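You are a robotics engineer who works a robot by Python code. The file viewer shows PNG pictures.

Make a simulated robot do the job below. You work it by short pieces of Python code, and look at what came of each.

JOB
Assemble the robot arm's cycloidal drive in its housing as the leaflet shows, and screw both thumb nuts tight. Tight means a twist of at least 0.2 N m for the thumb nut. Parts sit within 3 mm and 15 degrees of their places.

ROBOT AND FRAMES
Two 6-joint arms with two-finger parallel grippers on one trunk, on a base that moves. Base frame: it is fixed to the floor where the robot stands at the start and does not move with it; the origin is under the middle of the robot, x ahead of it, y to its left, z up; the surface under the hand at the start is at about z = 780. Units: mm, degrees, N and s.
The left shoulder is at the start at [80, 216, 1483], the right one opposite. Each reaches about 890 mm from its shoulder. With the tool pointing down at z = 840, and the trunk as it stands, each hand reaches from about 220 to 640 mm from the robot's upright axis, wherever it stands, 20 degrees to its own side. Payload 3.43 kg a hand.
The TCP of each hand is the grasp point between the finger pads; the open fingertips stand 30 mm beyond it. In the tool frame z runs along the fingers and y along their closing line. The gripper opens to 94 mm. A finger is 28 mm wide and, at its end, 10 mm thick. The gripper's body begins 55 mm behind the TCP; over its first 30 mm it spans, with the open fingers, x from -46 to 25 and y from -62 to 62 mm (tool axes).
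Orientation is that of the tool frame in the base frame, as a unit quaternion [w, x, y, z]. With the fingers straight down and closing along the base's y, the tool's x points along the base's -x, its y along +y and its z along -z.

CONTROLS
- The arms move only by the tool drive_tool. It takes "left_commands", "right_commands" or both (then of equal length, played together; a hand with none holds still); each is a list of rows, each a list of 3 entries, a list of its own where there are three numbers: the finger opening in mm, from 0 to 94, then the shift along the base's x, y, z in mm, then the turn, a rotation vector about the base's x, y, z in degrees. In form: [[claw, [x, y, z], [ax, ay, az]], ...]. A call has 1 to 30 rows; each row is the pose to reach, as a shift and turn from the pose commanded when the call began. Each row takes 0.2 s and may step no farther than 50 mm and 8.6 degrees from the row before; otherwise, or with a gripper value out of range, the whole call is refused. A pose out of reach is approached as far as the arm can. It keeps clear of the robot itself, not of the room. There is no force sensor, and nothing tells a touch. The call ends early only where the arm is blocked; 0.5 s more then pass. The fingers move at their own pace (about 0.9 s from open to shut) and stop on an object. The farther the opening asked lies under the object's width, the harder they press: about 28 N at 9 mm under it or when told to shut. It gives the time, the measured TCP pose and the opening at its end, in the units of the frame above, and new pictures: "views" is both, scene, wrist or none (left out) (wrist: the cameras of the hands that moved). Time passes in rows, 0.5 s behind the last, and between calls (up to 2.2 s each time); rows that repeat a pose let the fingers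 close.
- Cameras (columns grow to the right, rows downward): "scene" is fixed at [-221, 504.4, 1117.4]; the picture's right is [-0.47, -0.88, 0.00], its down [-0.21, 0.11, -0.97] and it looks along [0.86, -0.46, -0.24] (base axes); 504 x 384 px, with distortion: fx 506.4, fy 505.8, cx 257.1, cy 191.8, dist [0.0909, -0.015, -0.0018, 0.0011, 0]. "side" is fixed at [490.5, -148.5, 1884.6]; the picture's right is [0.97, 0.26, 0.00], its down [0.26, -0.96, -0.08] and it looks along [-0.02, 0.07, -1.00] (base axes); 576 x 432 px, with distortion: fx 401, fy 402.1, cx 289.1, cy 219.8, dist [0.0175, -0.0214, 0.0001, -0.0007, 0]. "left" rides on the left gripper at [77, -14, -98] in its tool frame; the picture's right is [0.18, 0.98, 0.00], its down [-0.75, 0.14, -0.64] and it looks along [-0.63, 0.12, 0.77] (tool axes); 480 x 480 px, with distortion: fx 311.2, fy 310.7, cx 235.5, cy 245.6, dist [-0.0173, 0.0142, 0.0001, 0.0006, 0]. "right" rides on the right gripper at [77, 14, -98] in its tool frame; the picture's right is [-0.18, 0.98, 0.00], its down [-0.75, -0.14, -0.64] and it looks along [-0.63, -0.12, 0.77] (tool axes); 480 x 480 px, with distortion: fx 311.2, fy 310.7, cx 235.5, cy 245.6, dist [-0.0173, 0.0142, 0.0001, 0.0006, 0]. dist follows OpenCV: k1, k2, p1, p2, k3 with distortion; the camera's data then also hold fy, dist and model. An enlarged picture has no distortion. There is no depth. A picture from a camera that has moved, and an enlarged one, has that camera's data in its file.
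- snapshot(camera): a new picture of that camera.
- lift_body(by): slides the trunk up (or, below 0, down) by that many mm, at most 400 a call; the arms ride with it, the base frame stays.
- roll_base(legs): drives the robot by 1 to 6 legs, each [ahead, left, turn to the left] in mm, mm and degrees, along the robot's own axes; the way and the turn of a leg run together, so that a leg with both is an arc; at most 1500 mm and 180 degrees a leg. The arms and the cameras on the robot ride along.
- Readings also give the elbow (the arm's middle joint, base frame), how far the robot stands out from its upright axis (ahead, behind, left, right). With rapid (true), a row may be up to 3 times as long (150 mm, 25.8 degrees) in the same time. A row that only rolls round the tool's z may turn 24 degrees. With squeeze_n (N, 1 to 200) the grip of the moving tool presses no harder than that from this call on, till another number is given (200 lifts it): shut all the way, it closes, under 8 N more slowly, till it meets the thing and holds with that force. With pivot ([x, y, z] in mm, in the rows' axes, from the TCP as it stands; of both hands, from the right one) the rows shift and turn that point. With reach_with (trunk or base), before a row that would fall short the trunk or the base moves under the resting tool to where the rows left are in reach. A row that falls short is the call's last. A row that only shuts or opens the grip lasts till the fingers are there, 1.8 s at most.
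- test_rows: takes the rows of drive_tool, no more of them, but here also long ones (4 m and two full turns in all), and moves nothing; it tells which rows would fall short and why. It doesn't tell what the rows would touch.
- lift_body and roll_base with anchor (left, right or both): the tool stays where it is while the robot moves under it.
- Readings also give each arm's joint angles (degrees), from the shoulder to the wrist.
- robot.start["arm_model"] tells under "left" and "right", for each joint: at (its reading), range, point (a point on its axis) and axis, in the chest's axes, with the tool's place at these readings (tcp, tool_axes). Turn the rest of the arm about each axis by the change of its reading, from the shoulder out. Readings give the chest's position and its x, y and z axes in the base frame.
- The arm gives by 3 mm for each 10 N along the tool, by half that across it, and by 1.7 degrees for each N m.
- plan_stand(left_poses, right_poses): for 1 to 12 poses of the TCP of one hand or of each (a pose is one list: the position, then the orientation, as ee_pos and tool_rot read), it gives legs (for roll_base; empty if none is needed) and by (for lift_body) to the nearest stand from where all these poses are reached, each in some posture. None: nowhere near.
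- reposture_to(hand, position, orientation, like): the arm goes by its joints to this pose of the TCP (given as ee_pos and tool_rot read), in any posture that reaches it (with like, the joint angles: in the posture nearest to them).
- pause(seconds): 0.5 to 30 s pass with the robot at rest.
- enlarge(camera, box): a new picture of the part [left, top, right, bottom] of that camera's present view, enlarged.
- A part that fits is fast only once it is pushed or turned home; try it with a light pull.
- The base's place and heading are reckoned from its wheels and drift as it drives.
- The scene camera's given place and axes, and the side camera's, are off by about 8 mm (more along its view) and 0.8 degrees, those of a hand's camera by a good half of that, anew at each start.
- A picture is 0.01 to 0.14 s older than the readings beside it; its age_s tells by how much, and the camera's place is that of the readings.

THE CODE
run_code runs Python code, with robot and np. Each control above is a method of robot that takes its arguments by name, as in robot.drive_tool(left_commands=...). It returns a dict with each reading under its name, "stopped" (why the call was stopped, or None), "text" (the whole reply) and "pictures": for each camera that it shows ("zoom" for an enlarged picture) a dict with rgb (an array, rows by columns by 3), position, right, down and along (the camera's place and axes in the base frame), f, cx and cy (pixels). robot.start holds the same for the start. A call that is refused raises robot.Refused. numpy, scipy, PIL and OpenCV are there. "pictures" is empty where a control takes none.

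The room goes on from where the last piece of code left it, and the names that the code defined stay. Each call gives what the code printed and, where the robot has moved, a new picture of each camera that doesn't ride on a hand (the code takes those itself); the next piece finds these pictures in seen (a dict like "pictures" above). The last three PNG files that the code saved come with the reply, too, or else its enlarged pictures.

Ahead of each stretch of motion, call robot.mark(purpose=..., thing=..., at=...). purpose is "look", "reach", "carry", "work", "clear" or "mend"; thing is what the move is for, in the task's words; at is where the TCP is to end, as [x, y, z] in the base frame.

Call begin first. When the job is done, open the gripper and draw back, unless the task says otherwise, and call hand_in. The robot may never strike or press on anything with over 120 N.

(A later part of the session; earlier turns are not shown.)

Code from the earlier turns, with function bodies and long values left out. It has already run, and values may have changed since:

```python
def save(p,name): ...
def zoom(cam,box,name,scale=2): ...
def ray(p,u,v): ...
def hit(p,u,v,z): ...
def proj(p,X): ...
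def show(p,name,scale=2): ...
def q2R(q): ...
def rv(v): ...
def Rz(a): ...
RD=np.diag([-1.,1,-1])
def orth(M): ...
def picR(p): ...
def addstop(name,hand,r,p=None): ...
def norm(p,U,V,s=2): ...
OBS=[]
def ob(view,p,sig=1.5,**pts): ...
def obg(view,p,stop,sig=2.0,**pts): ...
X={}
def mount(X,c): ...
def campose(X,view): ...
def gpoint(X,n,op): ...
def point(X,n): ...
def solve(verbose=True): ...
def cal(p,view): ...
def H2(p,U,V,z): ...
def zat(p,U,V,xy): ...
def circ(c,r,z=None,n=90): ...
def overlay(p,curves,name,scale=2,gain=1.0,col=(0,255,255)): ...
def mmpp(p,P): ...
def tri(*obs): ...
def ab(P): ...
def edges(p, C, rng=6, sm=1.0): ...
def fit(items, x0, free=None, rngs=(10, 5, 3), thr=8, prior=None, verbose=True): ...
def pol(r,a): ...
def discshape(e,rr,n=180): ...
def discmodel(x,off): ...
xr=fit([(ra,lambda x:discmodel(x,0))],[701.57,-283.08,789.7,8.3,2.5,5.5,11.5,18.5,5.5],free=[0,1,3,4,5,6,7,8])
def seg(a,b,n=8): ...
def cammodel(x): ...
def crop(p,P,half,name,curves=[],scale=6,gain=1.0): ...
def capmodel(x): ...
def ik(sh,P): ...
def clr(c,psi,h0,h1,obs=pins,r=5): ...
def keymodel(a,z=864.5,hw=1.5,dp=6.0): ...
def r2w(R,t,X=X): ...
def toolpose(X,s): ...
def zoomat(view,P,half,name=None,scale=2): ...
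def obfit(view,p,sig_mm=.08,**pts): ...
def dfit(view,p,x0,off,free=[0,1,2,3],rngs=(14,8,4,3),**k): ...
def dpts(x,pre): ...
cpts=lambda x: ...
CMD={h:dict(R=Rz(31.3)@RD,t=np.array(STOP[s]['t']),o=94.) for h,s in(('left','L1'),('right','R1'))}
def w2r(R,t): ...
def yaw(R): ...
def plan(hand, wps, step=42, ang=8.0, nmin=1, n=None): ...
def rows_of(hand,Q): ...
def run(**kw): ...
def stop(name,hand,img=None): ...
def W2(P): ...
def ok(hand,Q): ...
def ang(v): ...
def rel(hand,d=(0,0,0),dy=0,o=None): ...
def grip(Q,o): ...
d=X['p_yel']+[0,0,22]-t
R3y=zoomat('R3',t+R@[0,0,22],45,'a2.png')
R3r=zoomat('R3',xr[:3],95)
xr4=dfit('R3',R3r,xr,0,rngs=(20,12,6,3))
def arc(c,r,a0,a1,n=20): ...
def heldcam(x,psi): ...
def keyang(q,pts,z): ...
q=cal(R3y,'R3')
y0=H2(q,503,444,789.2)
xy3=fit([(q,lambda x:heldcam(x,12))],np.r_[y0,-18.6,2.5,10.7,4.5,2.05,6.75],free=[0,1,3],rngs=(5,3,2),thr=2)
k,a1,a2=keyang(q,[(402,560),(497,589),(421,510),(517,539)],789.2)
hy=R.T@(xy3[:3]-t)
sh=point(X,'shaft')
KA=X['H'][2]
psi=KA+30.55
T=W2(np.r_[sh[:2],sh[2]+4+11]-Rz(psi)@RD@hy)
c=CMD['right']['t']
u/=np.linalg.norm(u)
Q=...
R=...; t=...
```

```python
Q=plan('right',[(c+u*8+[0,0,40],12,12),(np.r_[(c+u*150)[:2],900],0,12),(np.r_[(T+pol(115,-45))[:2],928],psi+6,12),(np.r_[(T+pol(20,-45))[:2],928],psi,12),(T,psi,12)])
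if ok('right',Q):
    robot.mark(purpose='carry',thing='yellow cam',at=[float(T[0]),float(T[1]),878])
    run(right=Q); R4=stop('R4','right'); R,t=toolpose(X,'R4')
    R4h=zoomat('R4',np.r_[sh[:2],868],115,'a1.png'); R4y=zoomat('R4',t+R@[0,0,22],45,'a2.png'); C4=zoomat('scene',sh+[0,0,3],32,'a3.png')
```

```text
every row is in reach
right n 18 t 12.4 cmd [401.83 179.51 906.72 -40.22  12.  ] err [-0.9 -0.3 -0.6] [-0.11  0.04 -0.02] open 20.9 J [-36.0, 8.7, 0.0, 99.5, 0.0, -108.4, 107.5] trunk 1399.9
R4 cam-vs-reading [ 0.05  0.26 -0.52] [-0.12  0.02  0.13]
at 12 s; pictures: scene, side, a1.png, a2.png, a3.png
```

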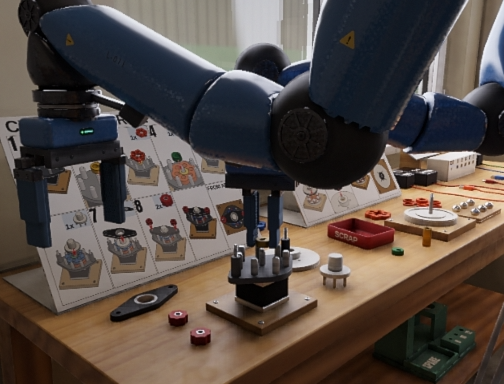

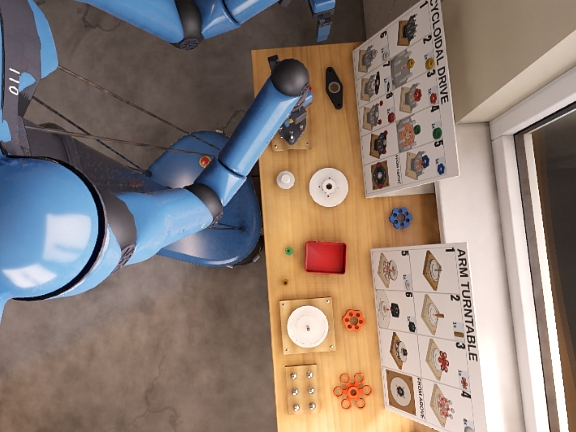

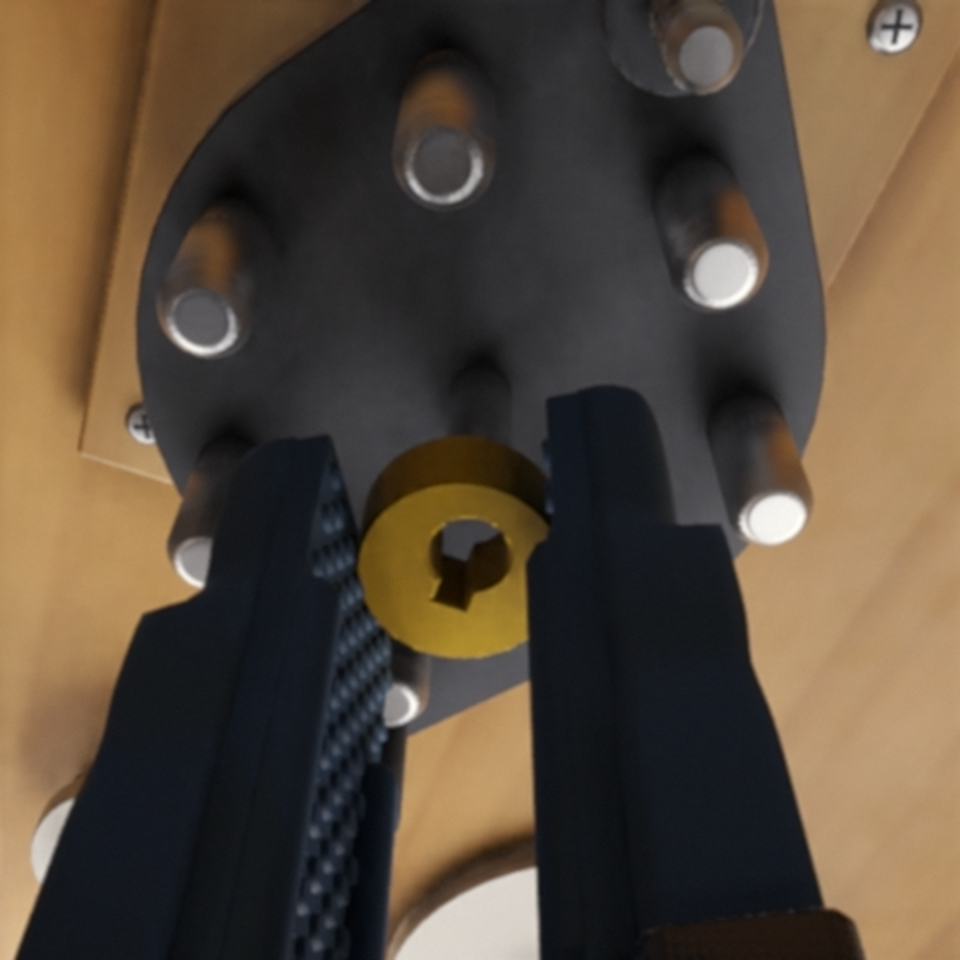

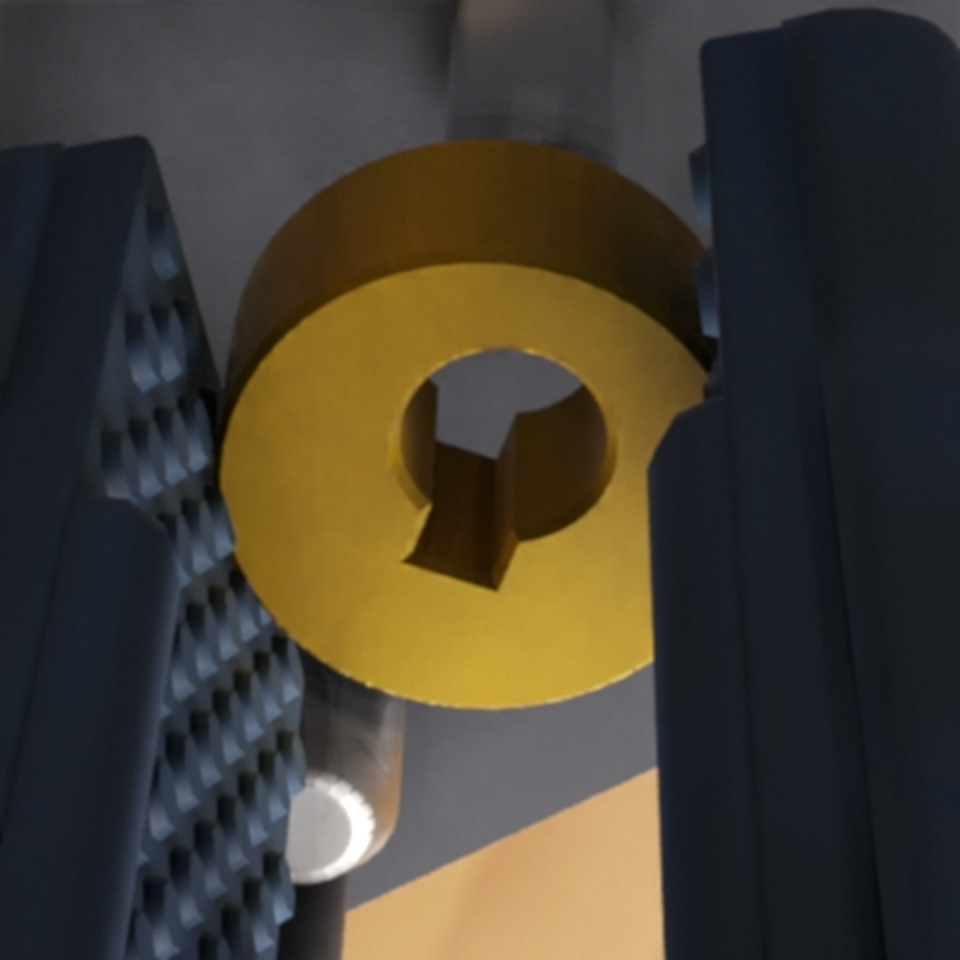

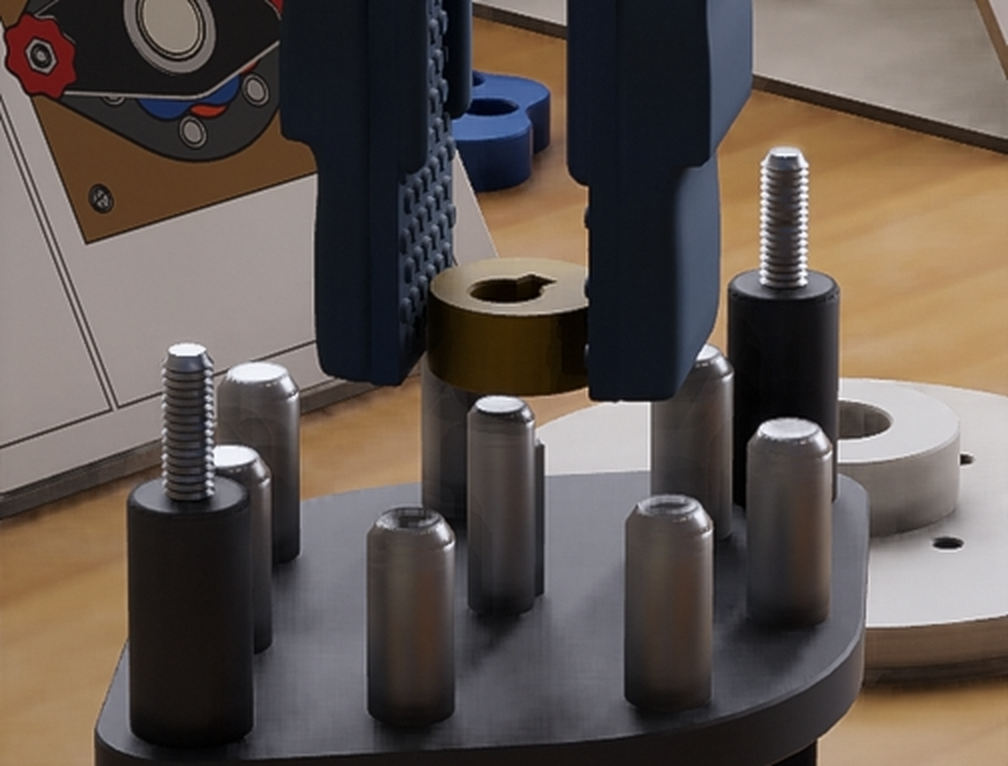

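```python
ob('R4',R4h,P4=(442,164),P5=(202,317),P3=(722,273),P2=(774,517),stA=(706,56),s2=(895,25),s4=(143,425))
obg('scene',C4,'R4',3,np_=(398,385),nm=(591,399))
OBS[:]=[o for o in OBS if not(o[0]=='scene' and o[1]=='P3')]
solve(False); print(X['H'].round(2),X['s_R4'].round(2),X['odo'].round(2),X['c_right'].round(2))
sh=point(X,'shaft'); KA=X['H'][2]; R,t=toolpose(X,'R4'); print(t,yaw(R),'pred hole',t+R@hy-sh)
q=cal(R4y,'R4'); c4=cal(C4,'scene'); psi=yaw(R)
def scenecam(x):
    c=np.array(x[:3]); o=c+pol(x[4],x[3])
    return [arc(o,x[5],-20,170,50),arc(c,x[6],x[3]+40,x[3]+320,30),arc(o-[0,0,10.7],11,110,190,20)]
x4=fit([(q,lambda x:heldcam(x,psi)),(c4,scenecam)],np.r_[t+R@hy,KA,2.5,10.7,4.5,2.05,6.75],free=[0,1,2,3],rngs=(4,3,2),thr=3)
overlay(q,heldcam(x4,psi),'a1.png'); crop(c4,x4[:3]-[0,0,10],90,'a2.png',scenecam(x4)+[circ(sh,2.7),circ(sh-[0,0,2],4)],5,1.5)
print('hole - shaft',x4[:3]-sh,'key',x4[3]-KA)
```

```text
rms 0.38 []
[402.17 181.32 -70.82  33.98 868.01  50.94 889.41 869.95] [ 0.2  -0.01 -0.11 -0.05 -0.03  0.02] [ 1.03 -0.49  0.01] [ 2.84  0.56  8.23 -0.51  0.21 -0.38]
[402.09667467 178.92045836 905.73433836] -40.1423026873663 pred hole [-0.72845761 -0.32574003 14.00957122]
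fit [401.43 180.99 884.19 -70.61   2.5   10.7    4.5    2.05   6.75] n 161 med 0.24 inl 0.88
hole - shaft [-0.74260958 -0.3265777  14.23630259] key 0.20780432225596712
at 12 s; pictures: a1.png, a2.png
```

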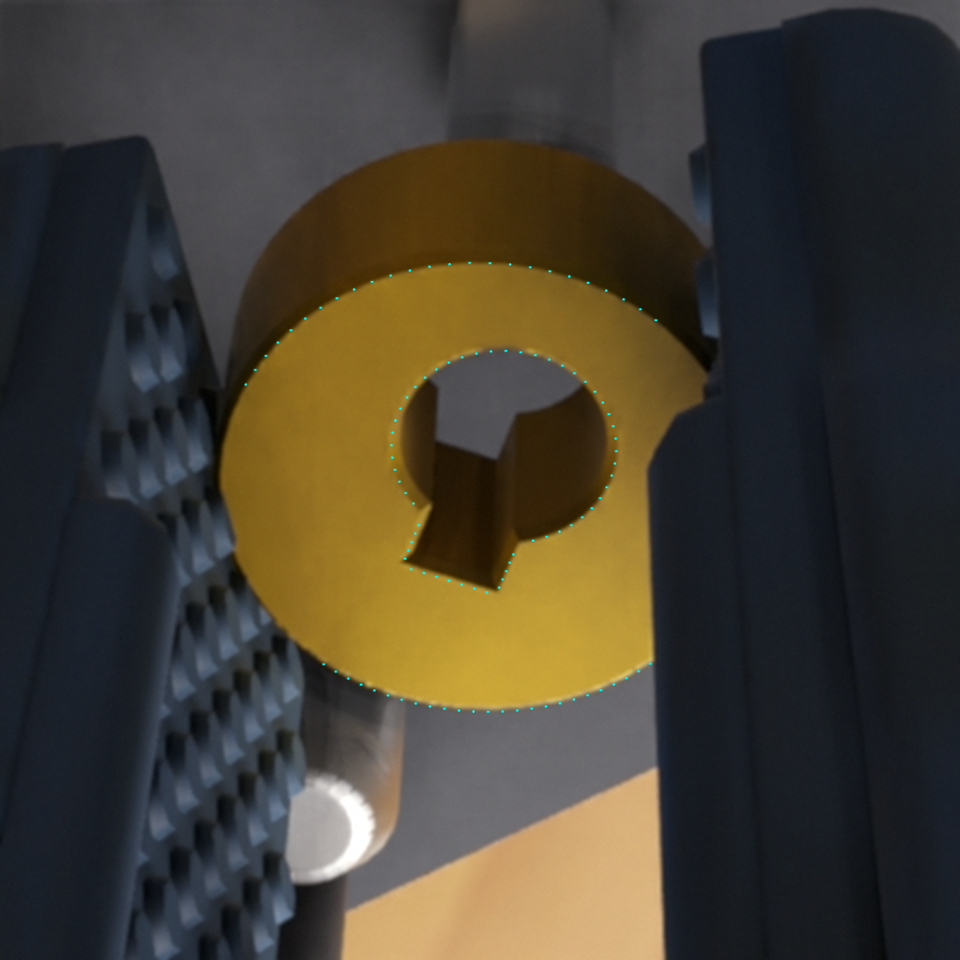

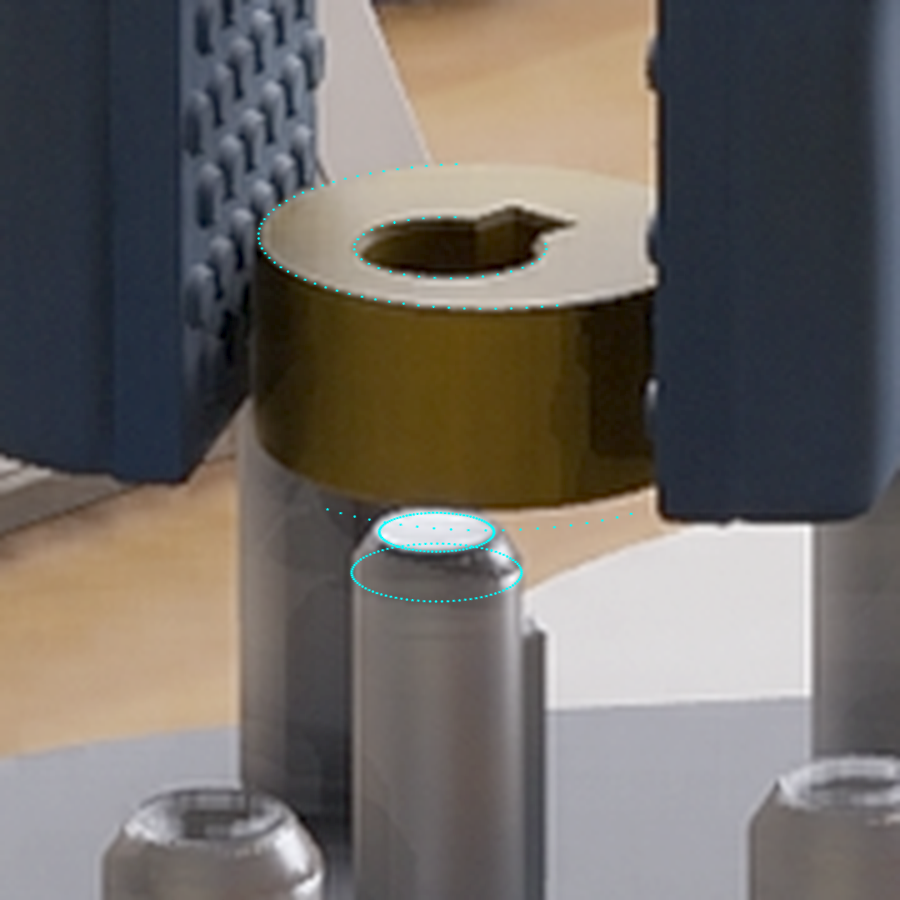

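```python
e=(sh-x4[:3])*[1,1,0]
robot.mark(purpose='carry',thing='yellow cam',at=[402.5,179.8,877.5])
Q=plan('right',[rel('right',e+[0,0,-3],-.2),rel('right',e+[0,0,-13.5],-.2)],step=3.2)
run(right=Q); R5=stop('R5','right'); R,t=toolpose(X,'R5')
R5y=zoomat('R5',t+R@[0,0,22],45,'a2.png'); C5=zoomat('scene',sh+[0,0,3],32,'a3.png'); R5h=zoomat('R5',np.r_[sh[:2],868],125,'a1.png')
x5=fit([(cal(C5,'scene'),lambda x:scenecam(x)[:2])],np.r_[sh[:2],870.7,x4[3:]],free=[2],rngs=(8,4,2))
```

```text
right n 5 t 13.7 cmd [402.57 179.84 893.22 -40.42  12.  ] err [-0.2  0.3 -0. ] [0.   0.   0.18] open 20.9 J [-35.9, 8.5, 0.0, 97.4, 0.1, -106.0, 107.3] trunk 1399.9
R5 cam-vs-reading [ 0.95 -1.72 -0.64] [-0.17  0.03  0.16]
fit [402.17 181.32 870.75 -70.61   2.5   10.7    4.5    2.05   6.75] n 73 med 0.02 inl 0.97
at 14 s; pictures: scene, side, a2.png, a3.png, a1.png
```

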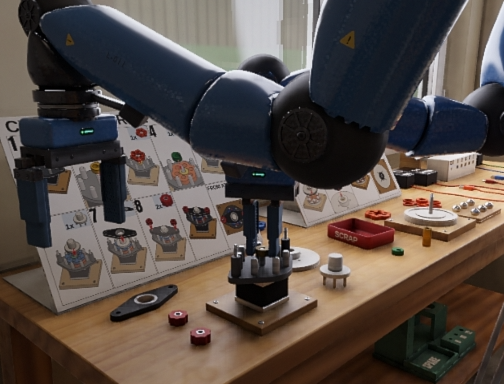

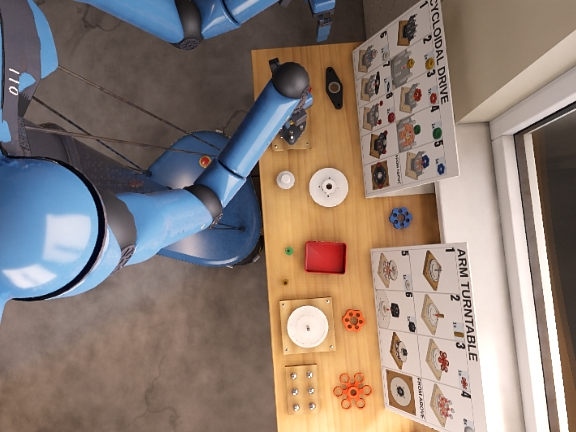

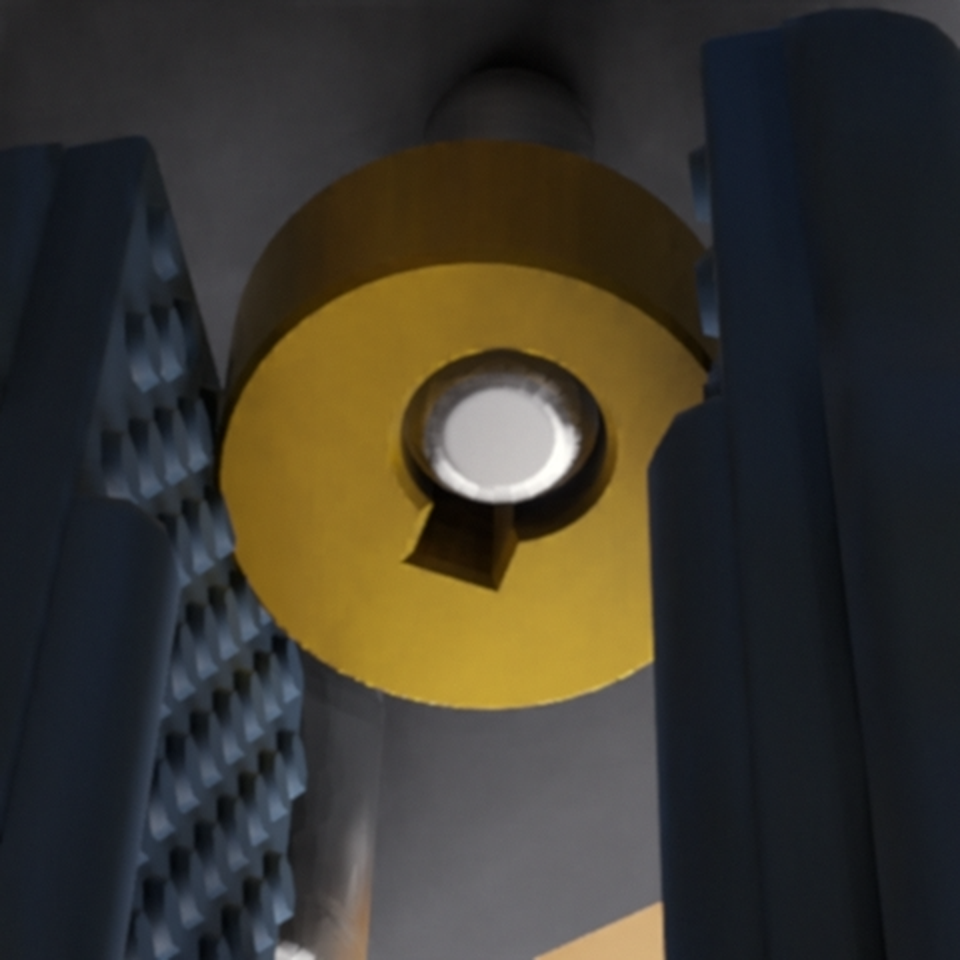

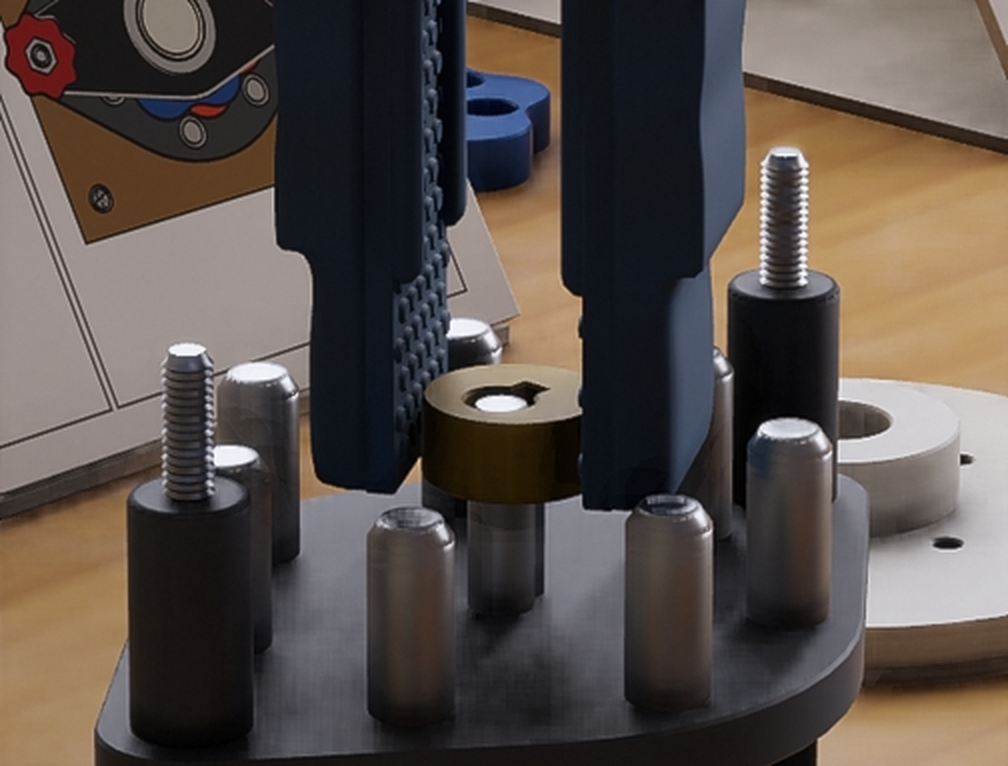

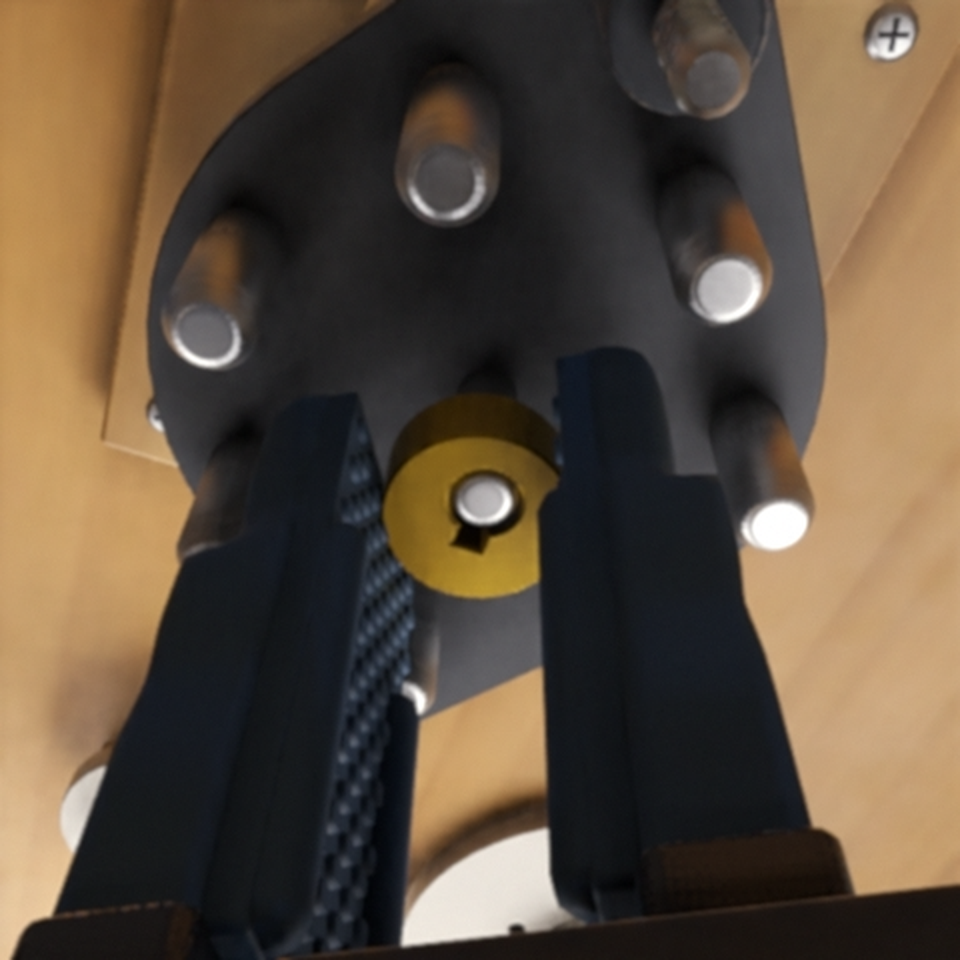

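```python
ob('R5',R5h,P4=(446,180),P5=(207,335),P3=(727,289),P2=(777,525),stA=(714,80),s2=(892,33)); ob('R5',R5y,3,shaft=(500,437))
solve(False); print(X['H'].round(2),X['s_R5'].round(2),X['odo'].round(2)); sh=point(X,'shaft'); KA=X['H'][2]
Q=grip(plan('right',[rel('right',[0,0,-16.4])],step=6),25.5)
run(right=Q)
red=X['p_redC'].copy(); RA=ang(X['p_rd0']-red); print(red,RA)
c=CMD['right']['t']; T=W2([red[0],red[1],842]); 
robot.mark(purpose='clear',thing='yellow cam',at=[float(c[0]),float(c[1]),925])
Q1=plan('right',[rel('right',[0,0,30])],step=15)
Qa=plan('right',[rel('right',[0,0,32]),(np.r_[(c+pol(22,-45))[:2],929],CMD['right']['yaw'],30),(np.r_[(c+pol(120,-45))[:2],926],-33,50),(np.r_[(T+pol(110,123))[:2],885],3,68),(T,RA,68)],step=36)
print(Qa.round(0)); ok('right',Qa)
C6=zoomat('scene',sh+[0,0,-8],32,'a3.png')
```

```text
rms 0.39 []
[402.23 181.26 -70.81  33.99 868.17  50.94 889.55 870.11] [-0.53  0.16 -0.69 -0.01  0.01 -0.03] [ 0.83 -0.42  0.01]
right n 4 t 15.0 cmd [402.57 179.84 876.82 -40.42  25.5 ] err [ 0.   0.5 -0.6] [-0.11  0.04 -0.29] open 25.8 J [-35.9, 8.2, 0.0, 94.8, 0.0, -103.2, 107.8] trunk 1399.9
[ 701.91267165 -283.57974491  789.26935592] 8.694839484475768
[[ 403.  180.  900.  -40.   26.]
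 [ 410.  172.  924.  -40.   28.]
 [ 431.  152.  929.  -40.   34.]
 [ 457.  128.  928.  -37.   42.]
 [ 484.   99.  926.  -33.   49.]
 [ 507.   67.  924.  -30.   53.]
 [ 529.   31.  921.  -25.   57.]
 [ 549.   -7.  917.  -19.   60.]
 [ 569.  -47.  912.  -14.   63.]
 [ 587.  -86.  906.   -9.   65.]
 [ 606. -125.  899.   -4.   67.]
 [ 624. -160.  892.    0.   68.]
 [ 642. -192.  885.    3.   68.]
 [ 659. -221.  875.    5.   68.]
 [ 676. -245.  863.    7.   68.]
 [ 690. -266.  852.    8.   68.]
 [ 701. -283.  842.    9.   68.]]
every row is in reach
at 15 s; pictures: scene, side, a3.png
```

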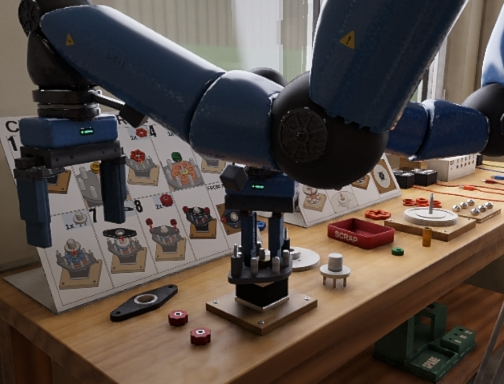

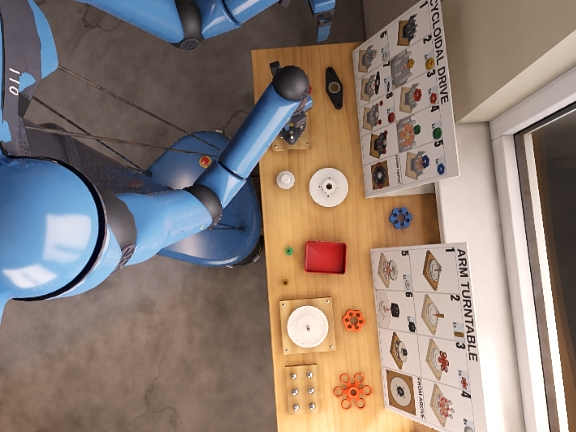

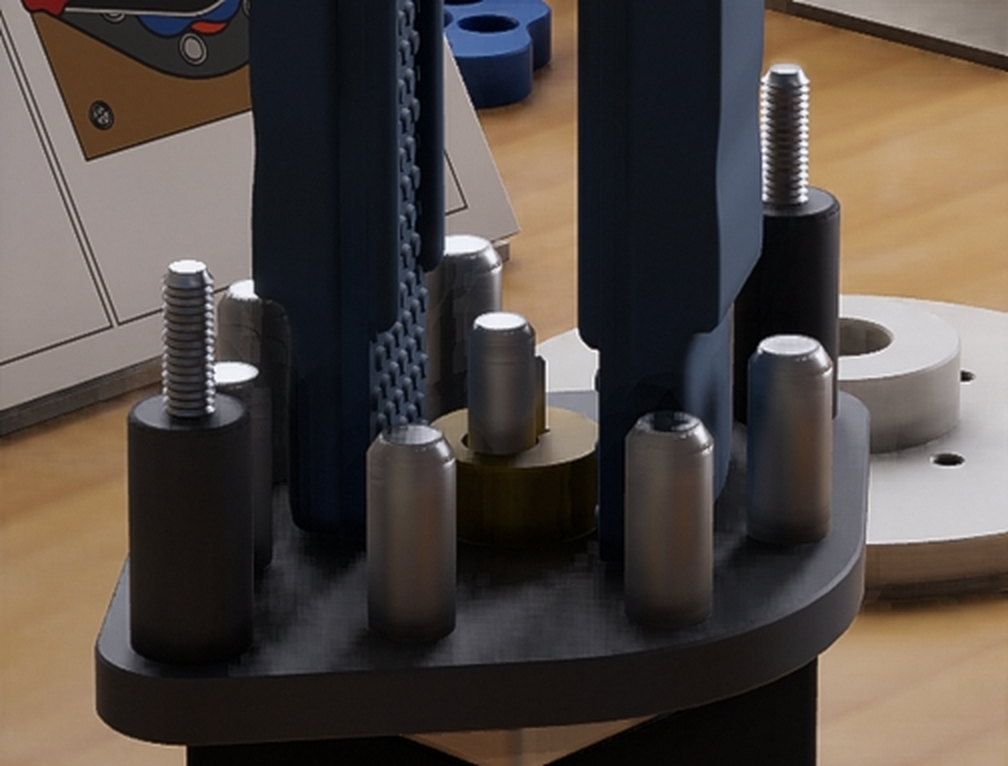

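```python
R6=stop('R6','right'); R6h=zoomat('R6',np.r_[sh[:2],866],135,'a1.png'); R6y=zoomat('R6',np.r_[sh[:2],855],48)
Qa=plan('right',[rel('right',[0,0,38]),(np.r_[(c+pol(22,-45))[:2],931],CMD['right']['yaw'],30),(np.r_[(c+pol(120,-45))[:2],926],-33,50),(np.r_[(T+pol(110,123))[:2],885],3,68),(T,RA,68)],step=36)
robot.mark(purpose='clear',thing='yellow cam',at=Qa[1,:3].tolist())
print(Qa[:3].round(1))
robot.mark(purpose='reach',thing='red disc',at=[float(T[0]),float(T[1]),816])
run(right=Qa); R7=stop('R7','right'); R7r=zoomat('R7',red,80)
xr7=dfit('R7',R7r,np.r_[red,RA],0); overlay(cal(R7r,'R7'),discmodel(xr7,0),'a2.png')
S7=zoomat('side',sh,36,'a3.png'); C7=zoomat('scene',sh+[0,0,-8],32)
```

```text
R6 cam-vs-reading [-1.   -0.32 -0.19] [-0.14  0.03  0.08]
[[402.6 179.8 901.6 -40.4  25.5]
 [407.  175.4 924.1 -40.4  26.8]
 [429.  153.9 930.8 -40.1  33.3]]
right n 17 t 19.0 cmd [ 701.04 -283.28  842.      8.69   68.  ] err [-1.7 -0.2  0.5] [ 0.    0.   -0.09] open 66.8 J [42.3, 17.8, 0.0, 75.4, -0.1, -93.2, -19.6] trunk 1399.9
R7 cam-vs-reading [ 1.75  0.29 -1.75] [-0.11 -0.03  0.05]
fit [ 701.08 -284.04  789.86    8.69    2.47    5.76   11.55   18.45    5.5 ] n 408 med 0.53 inl 0.87
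at 19 s; pictures: scene, side, a1.png, a2.png, a3.png
```

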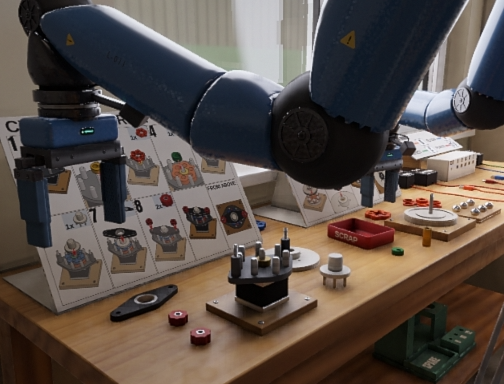

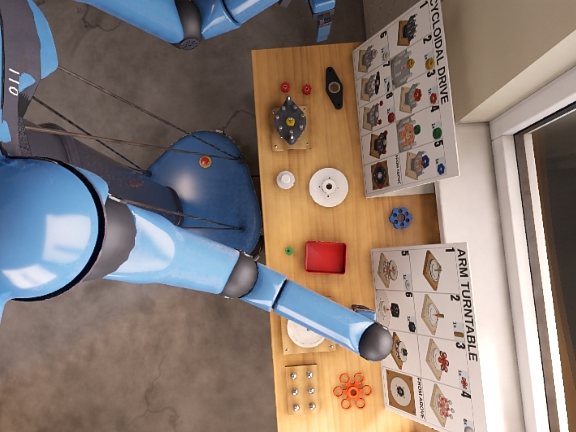

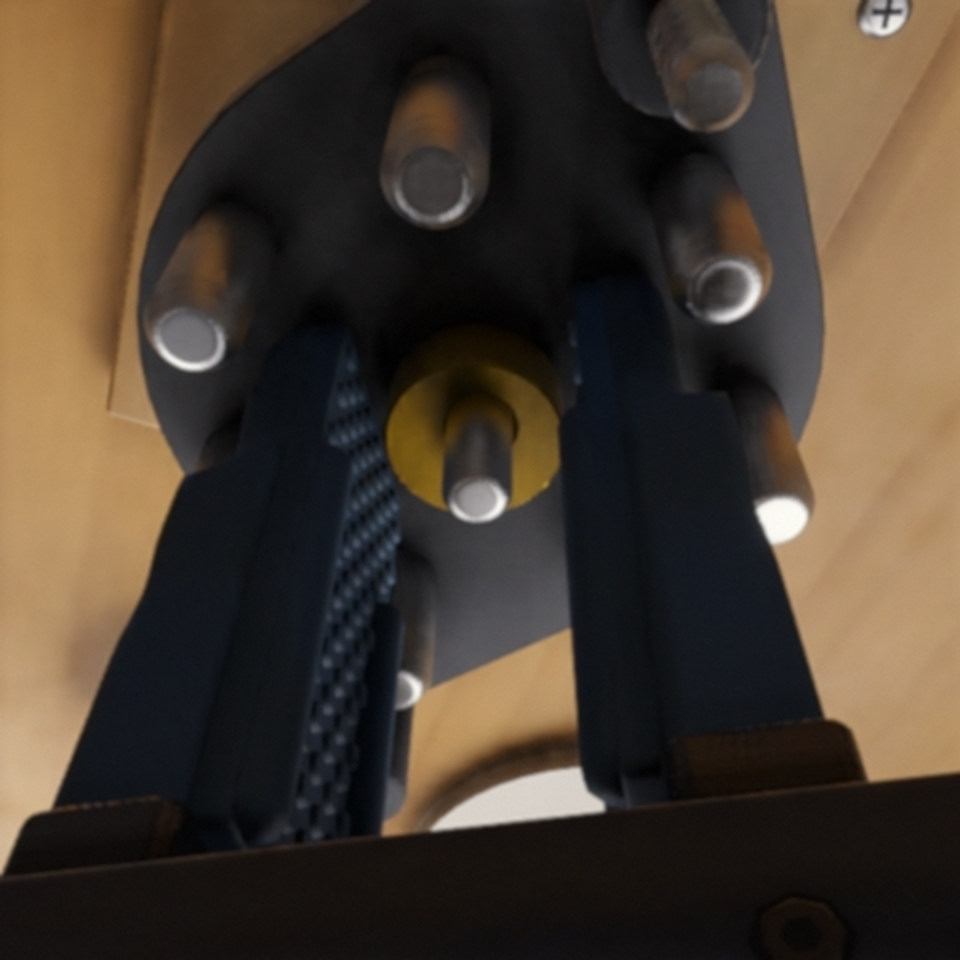

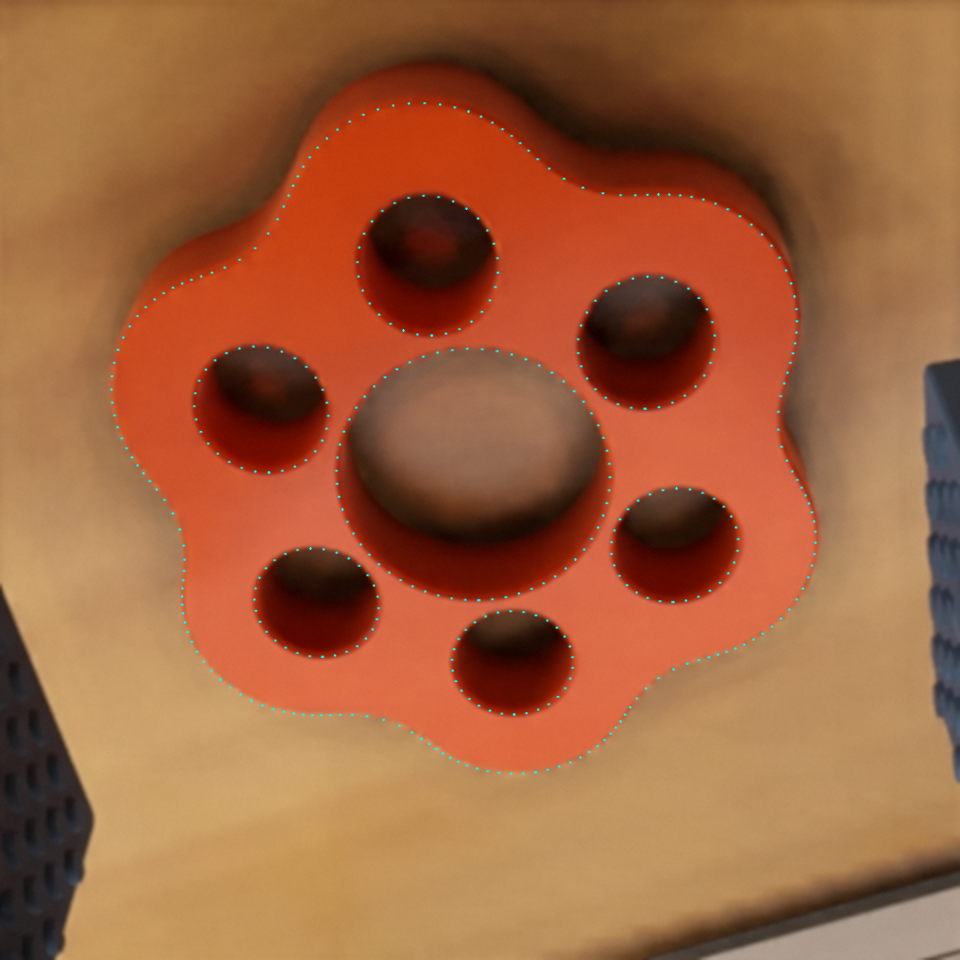

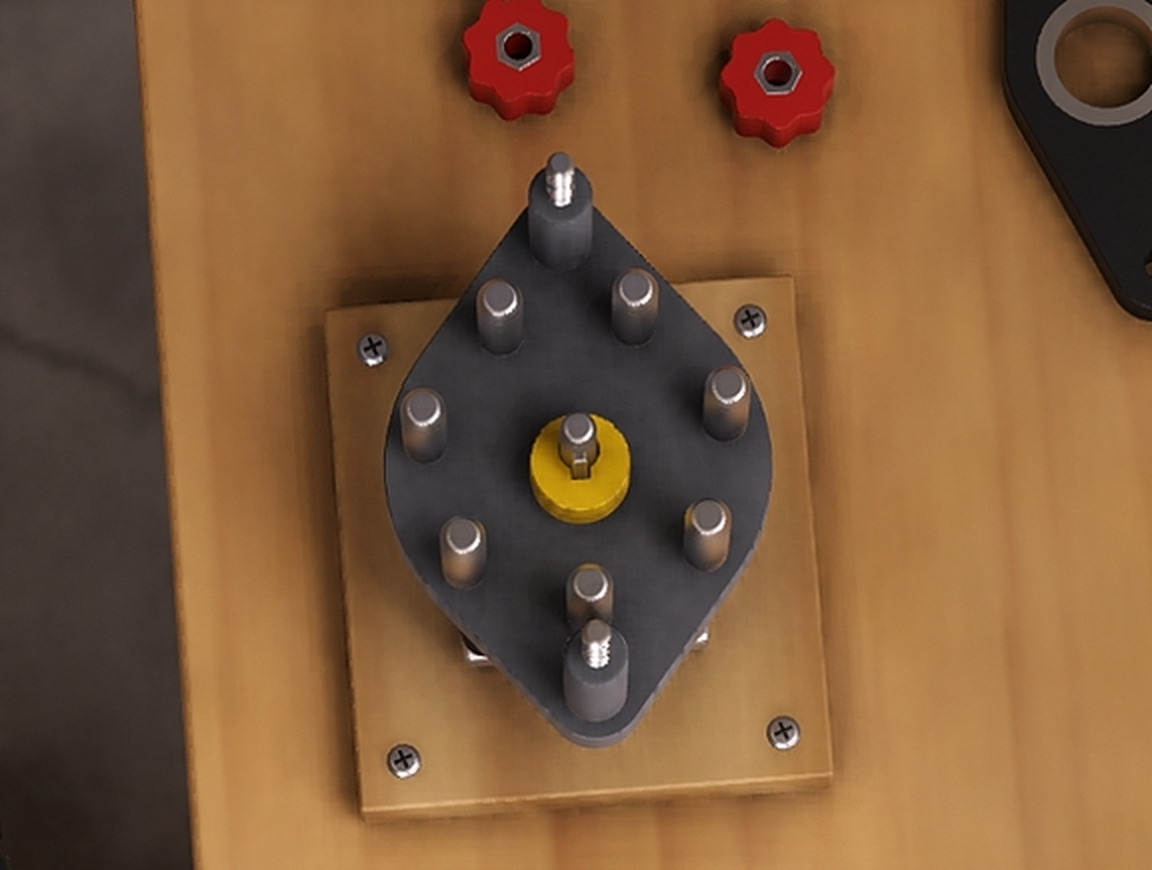

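```python
ob('R6',R6h,P4=(433,184),P5=(189,338),P3=(724,289),stA=(714,92),shaft=(478,498),s2=(887,12))
obfit('R7',R7r,redC=xr7[:3],**dpts(xr7,'rd'))
solve(False); sh=point(X,'shaft'); KA=X['H'][2]; print(X['H'].round(2),X['s_R7'].round(2),X['c_right'].round(2))
s=discshape(2.47,5.76,720); m=s[(s[:,1]>0)&(np.abs(s[:,0])<20)]; print('half width',[(round(x,0),round(float(np.interp(x,m[::-1,0],m[::-1,1])),2)) for x in (0,8,10,12,13,14,16)])
R,t=toolpose(X,'R7'); red=X['p_redC'].copy(); print(t,yaw(R),R.T@(red-t))
d=red+[0,0,26.2]-t; dy=ang(X['p_rd0']-red)-yaw(R)
Q=grip(plan('right',[rel('right',d*[1,1,.55],dy,66),rel('right',d,dy,64)],step=12),44)
run(right=Q); R8=stop('R8','right','a1.png'); R,t=toolpose(X,'R8'); R8r=zoomat('R8',t+R@[0,0,26],95,'a2.png')
```

```text
rms 0.39 []
[402.2  181.29 -70.8   33.99 868.2   50.96 889.56 870.09] [ 0.56  0.36 -0.4   0.01 -0.   -0.01] [ 2.89  0.6   8.29 -0.49  0.19 -0.37]
half width [(0, 25.77), (8, 27.92), (10, 28.08), (12, 27.87), (13, 27.61), (14, 27.26), (16, 26.19)]
[ 701.86239802 -283.26758843  841.22316712] 8.644713746355915 [ 0.00583072 -0.34217701 51.84241808]
right n 4 t 20.4 cmd [ 701.1  -283.66  816.36    8.75   44.  ] err [-0.3  0.8 -2. ] [ 0.11  0.12 -0.14] open 55.6 J [42.3, 18.3, 0.0, 70.1, -0.1, -88.6, -19.6] trunk 1399.9
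R8 cam-vs-reading [ 0.34 -0.11  1.62] [-0.15  0.08  0.04]
at 20 s; pictures: scene, side, a1.png, a2.png
```

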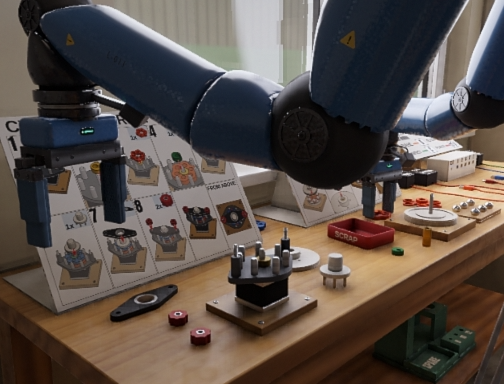

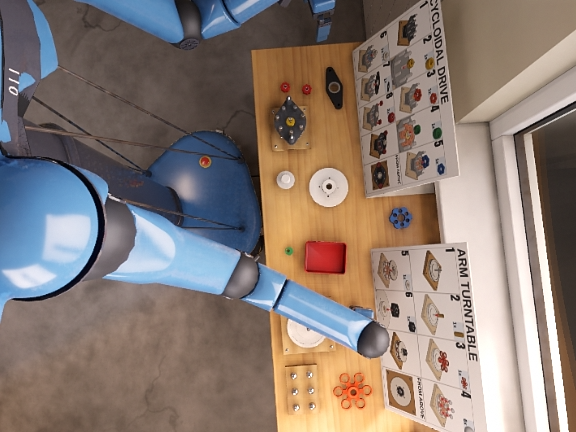

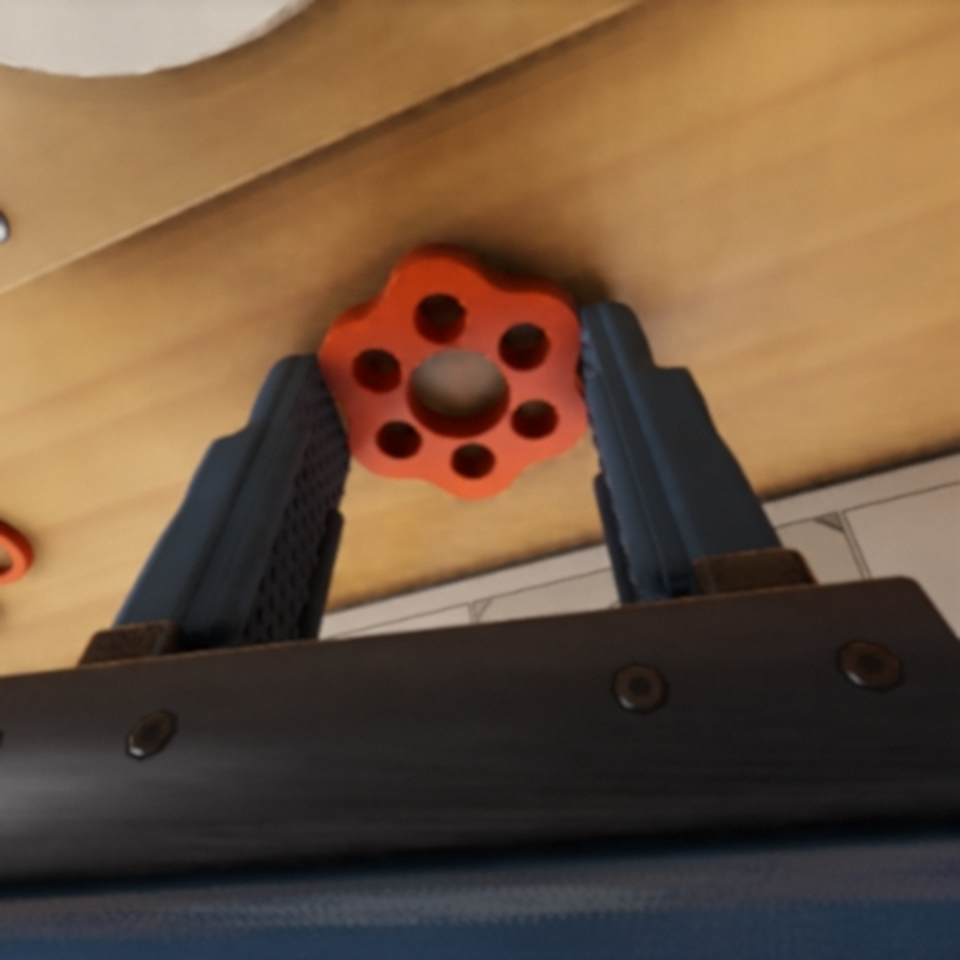

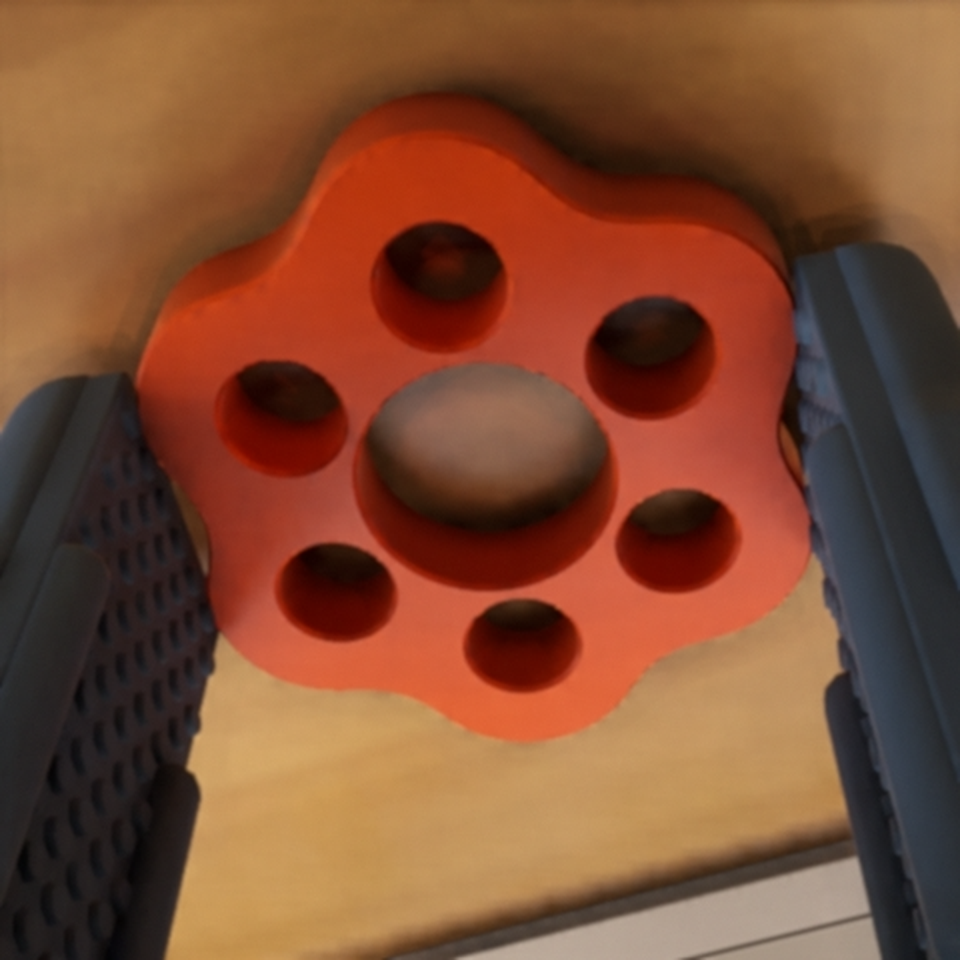

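```python
x8=dfit('R8',R8r,np.r_[t+R@[0,0,26.2],RA],0); hr=R.T@(x8[:3]-t); dA=x8[3]-yaw(R); print('in hand',hr,dA)
def ccam(x): return [arc(x[:3],10.7,0,360,80)]
camY=fit([(cal(S7,'side'),lambda x:[arc(x[:3],10.8,-170,30,40)]),(cal(C7,'scene'),lambda x:[arc(x[:3],10.7,130,330,50)]),(cal(R6y,'R6'),lambda x:[arc(x[:3],10.7,-20,40,15),arc(x[:3],10.7,170,290,30)])],np.r_[(sh+pol(2.5,KA))[:2],854.7],rngs=(3,2),thr=3)
print('cam centre - ideal',camY-(sh+pol(2.5,KA)))
psi=KA+30-dA; T=W2(np.r_[(sh+pol(2.5,KA))[:2],884.5]-Rz(psi)@RD@hr); c=CMD['right']['t']; u=(T-c)*[1,1,0]; u/=np.linalg.norm(u)
Q=plan('right',[(c+u*6+[0,0,38],8.7,44),(np.r_[(c+u*130)[:2]+[8,5],900],0,44),(np.r_[(T+pol(115,-30))[:2],935],psi+6,44),(np.r_[(T+pol(14,-20))[:2],933],psi,44),(T,psi,44)],step=36)
print(Q[-5:].round(0))
if ok('right',Q):
    robot.mark(purpose='carry',thing='red disc',at=[float(T[0]),float(T[1]),899])
    run(right=Q); R9=stop('R9','right'); R,t=toolpose(X,'R9')
    R9h=zoomat('R9',np.r_[sh[:2],868],125,'a1.png'); R9r=zoomat('R9',t+R@[0,0,26],95); C9=zoomat('scene',sh+[0,0,3],36,'a3.png')
```

```text
fit [ 702.93 -283.1   788.25    8.82    2.47    5.76   11.55   18.45    5.5 ] n 389 med 0.55 inl 0.81
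in hand [-0.91535122 -0.02734015 26.95489235] 0.17534314927536343
fit [403.37 178.86 855.1 ] n 120 med 0.2 inl 0.98
cam centre - ideal [  0.34839037  -0.06613625 -14.98895733]
[[490. 132. 935. -36.  44.]
 [459. 153. 935. -39.  44.]
 [431. 168. 934. -41.  44.]
 [412. 176. 932. -41.  44.]
 [401. 180. 911. -41.  44.]]
every row is in reach
right n 18 t 24.5 cmd [401.4  179.94 911.45 -40.97  44.  ] err [-0.2  0.6  0.1] [-0.07  0.15  0.11] open 55.6 J [-35.9, 9.1, 0.0, 100.0, 0.1, -109.2, 108.0] trunk 1399.9
R9 cam-vs-reading [ 1.19 -0.43 -1.34] [ 0.05 -0.08  0.22]
at 24 s; pictures: scene, side, a1.png, a3.png
```

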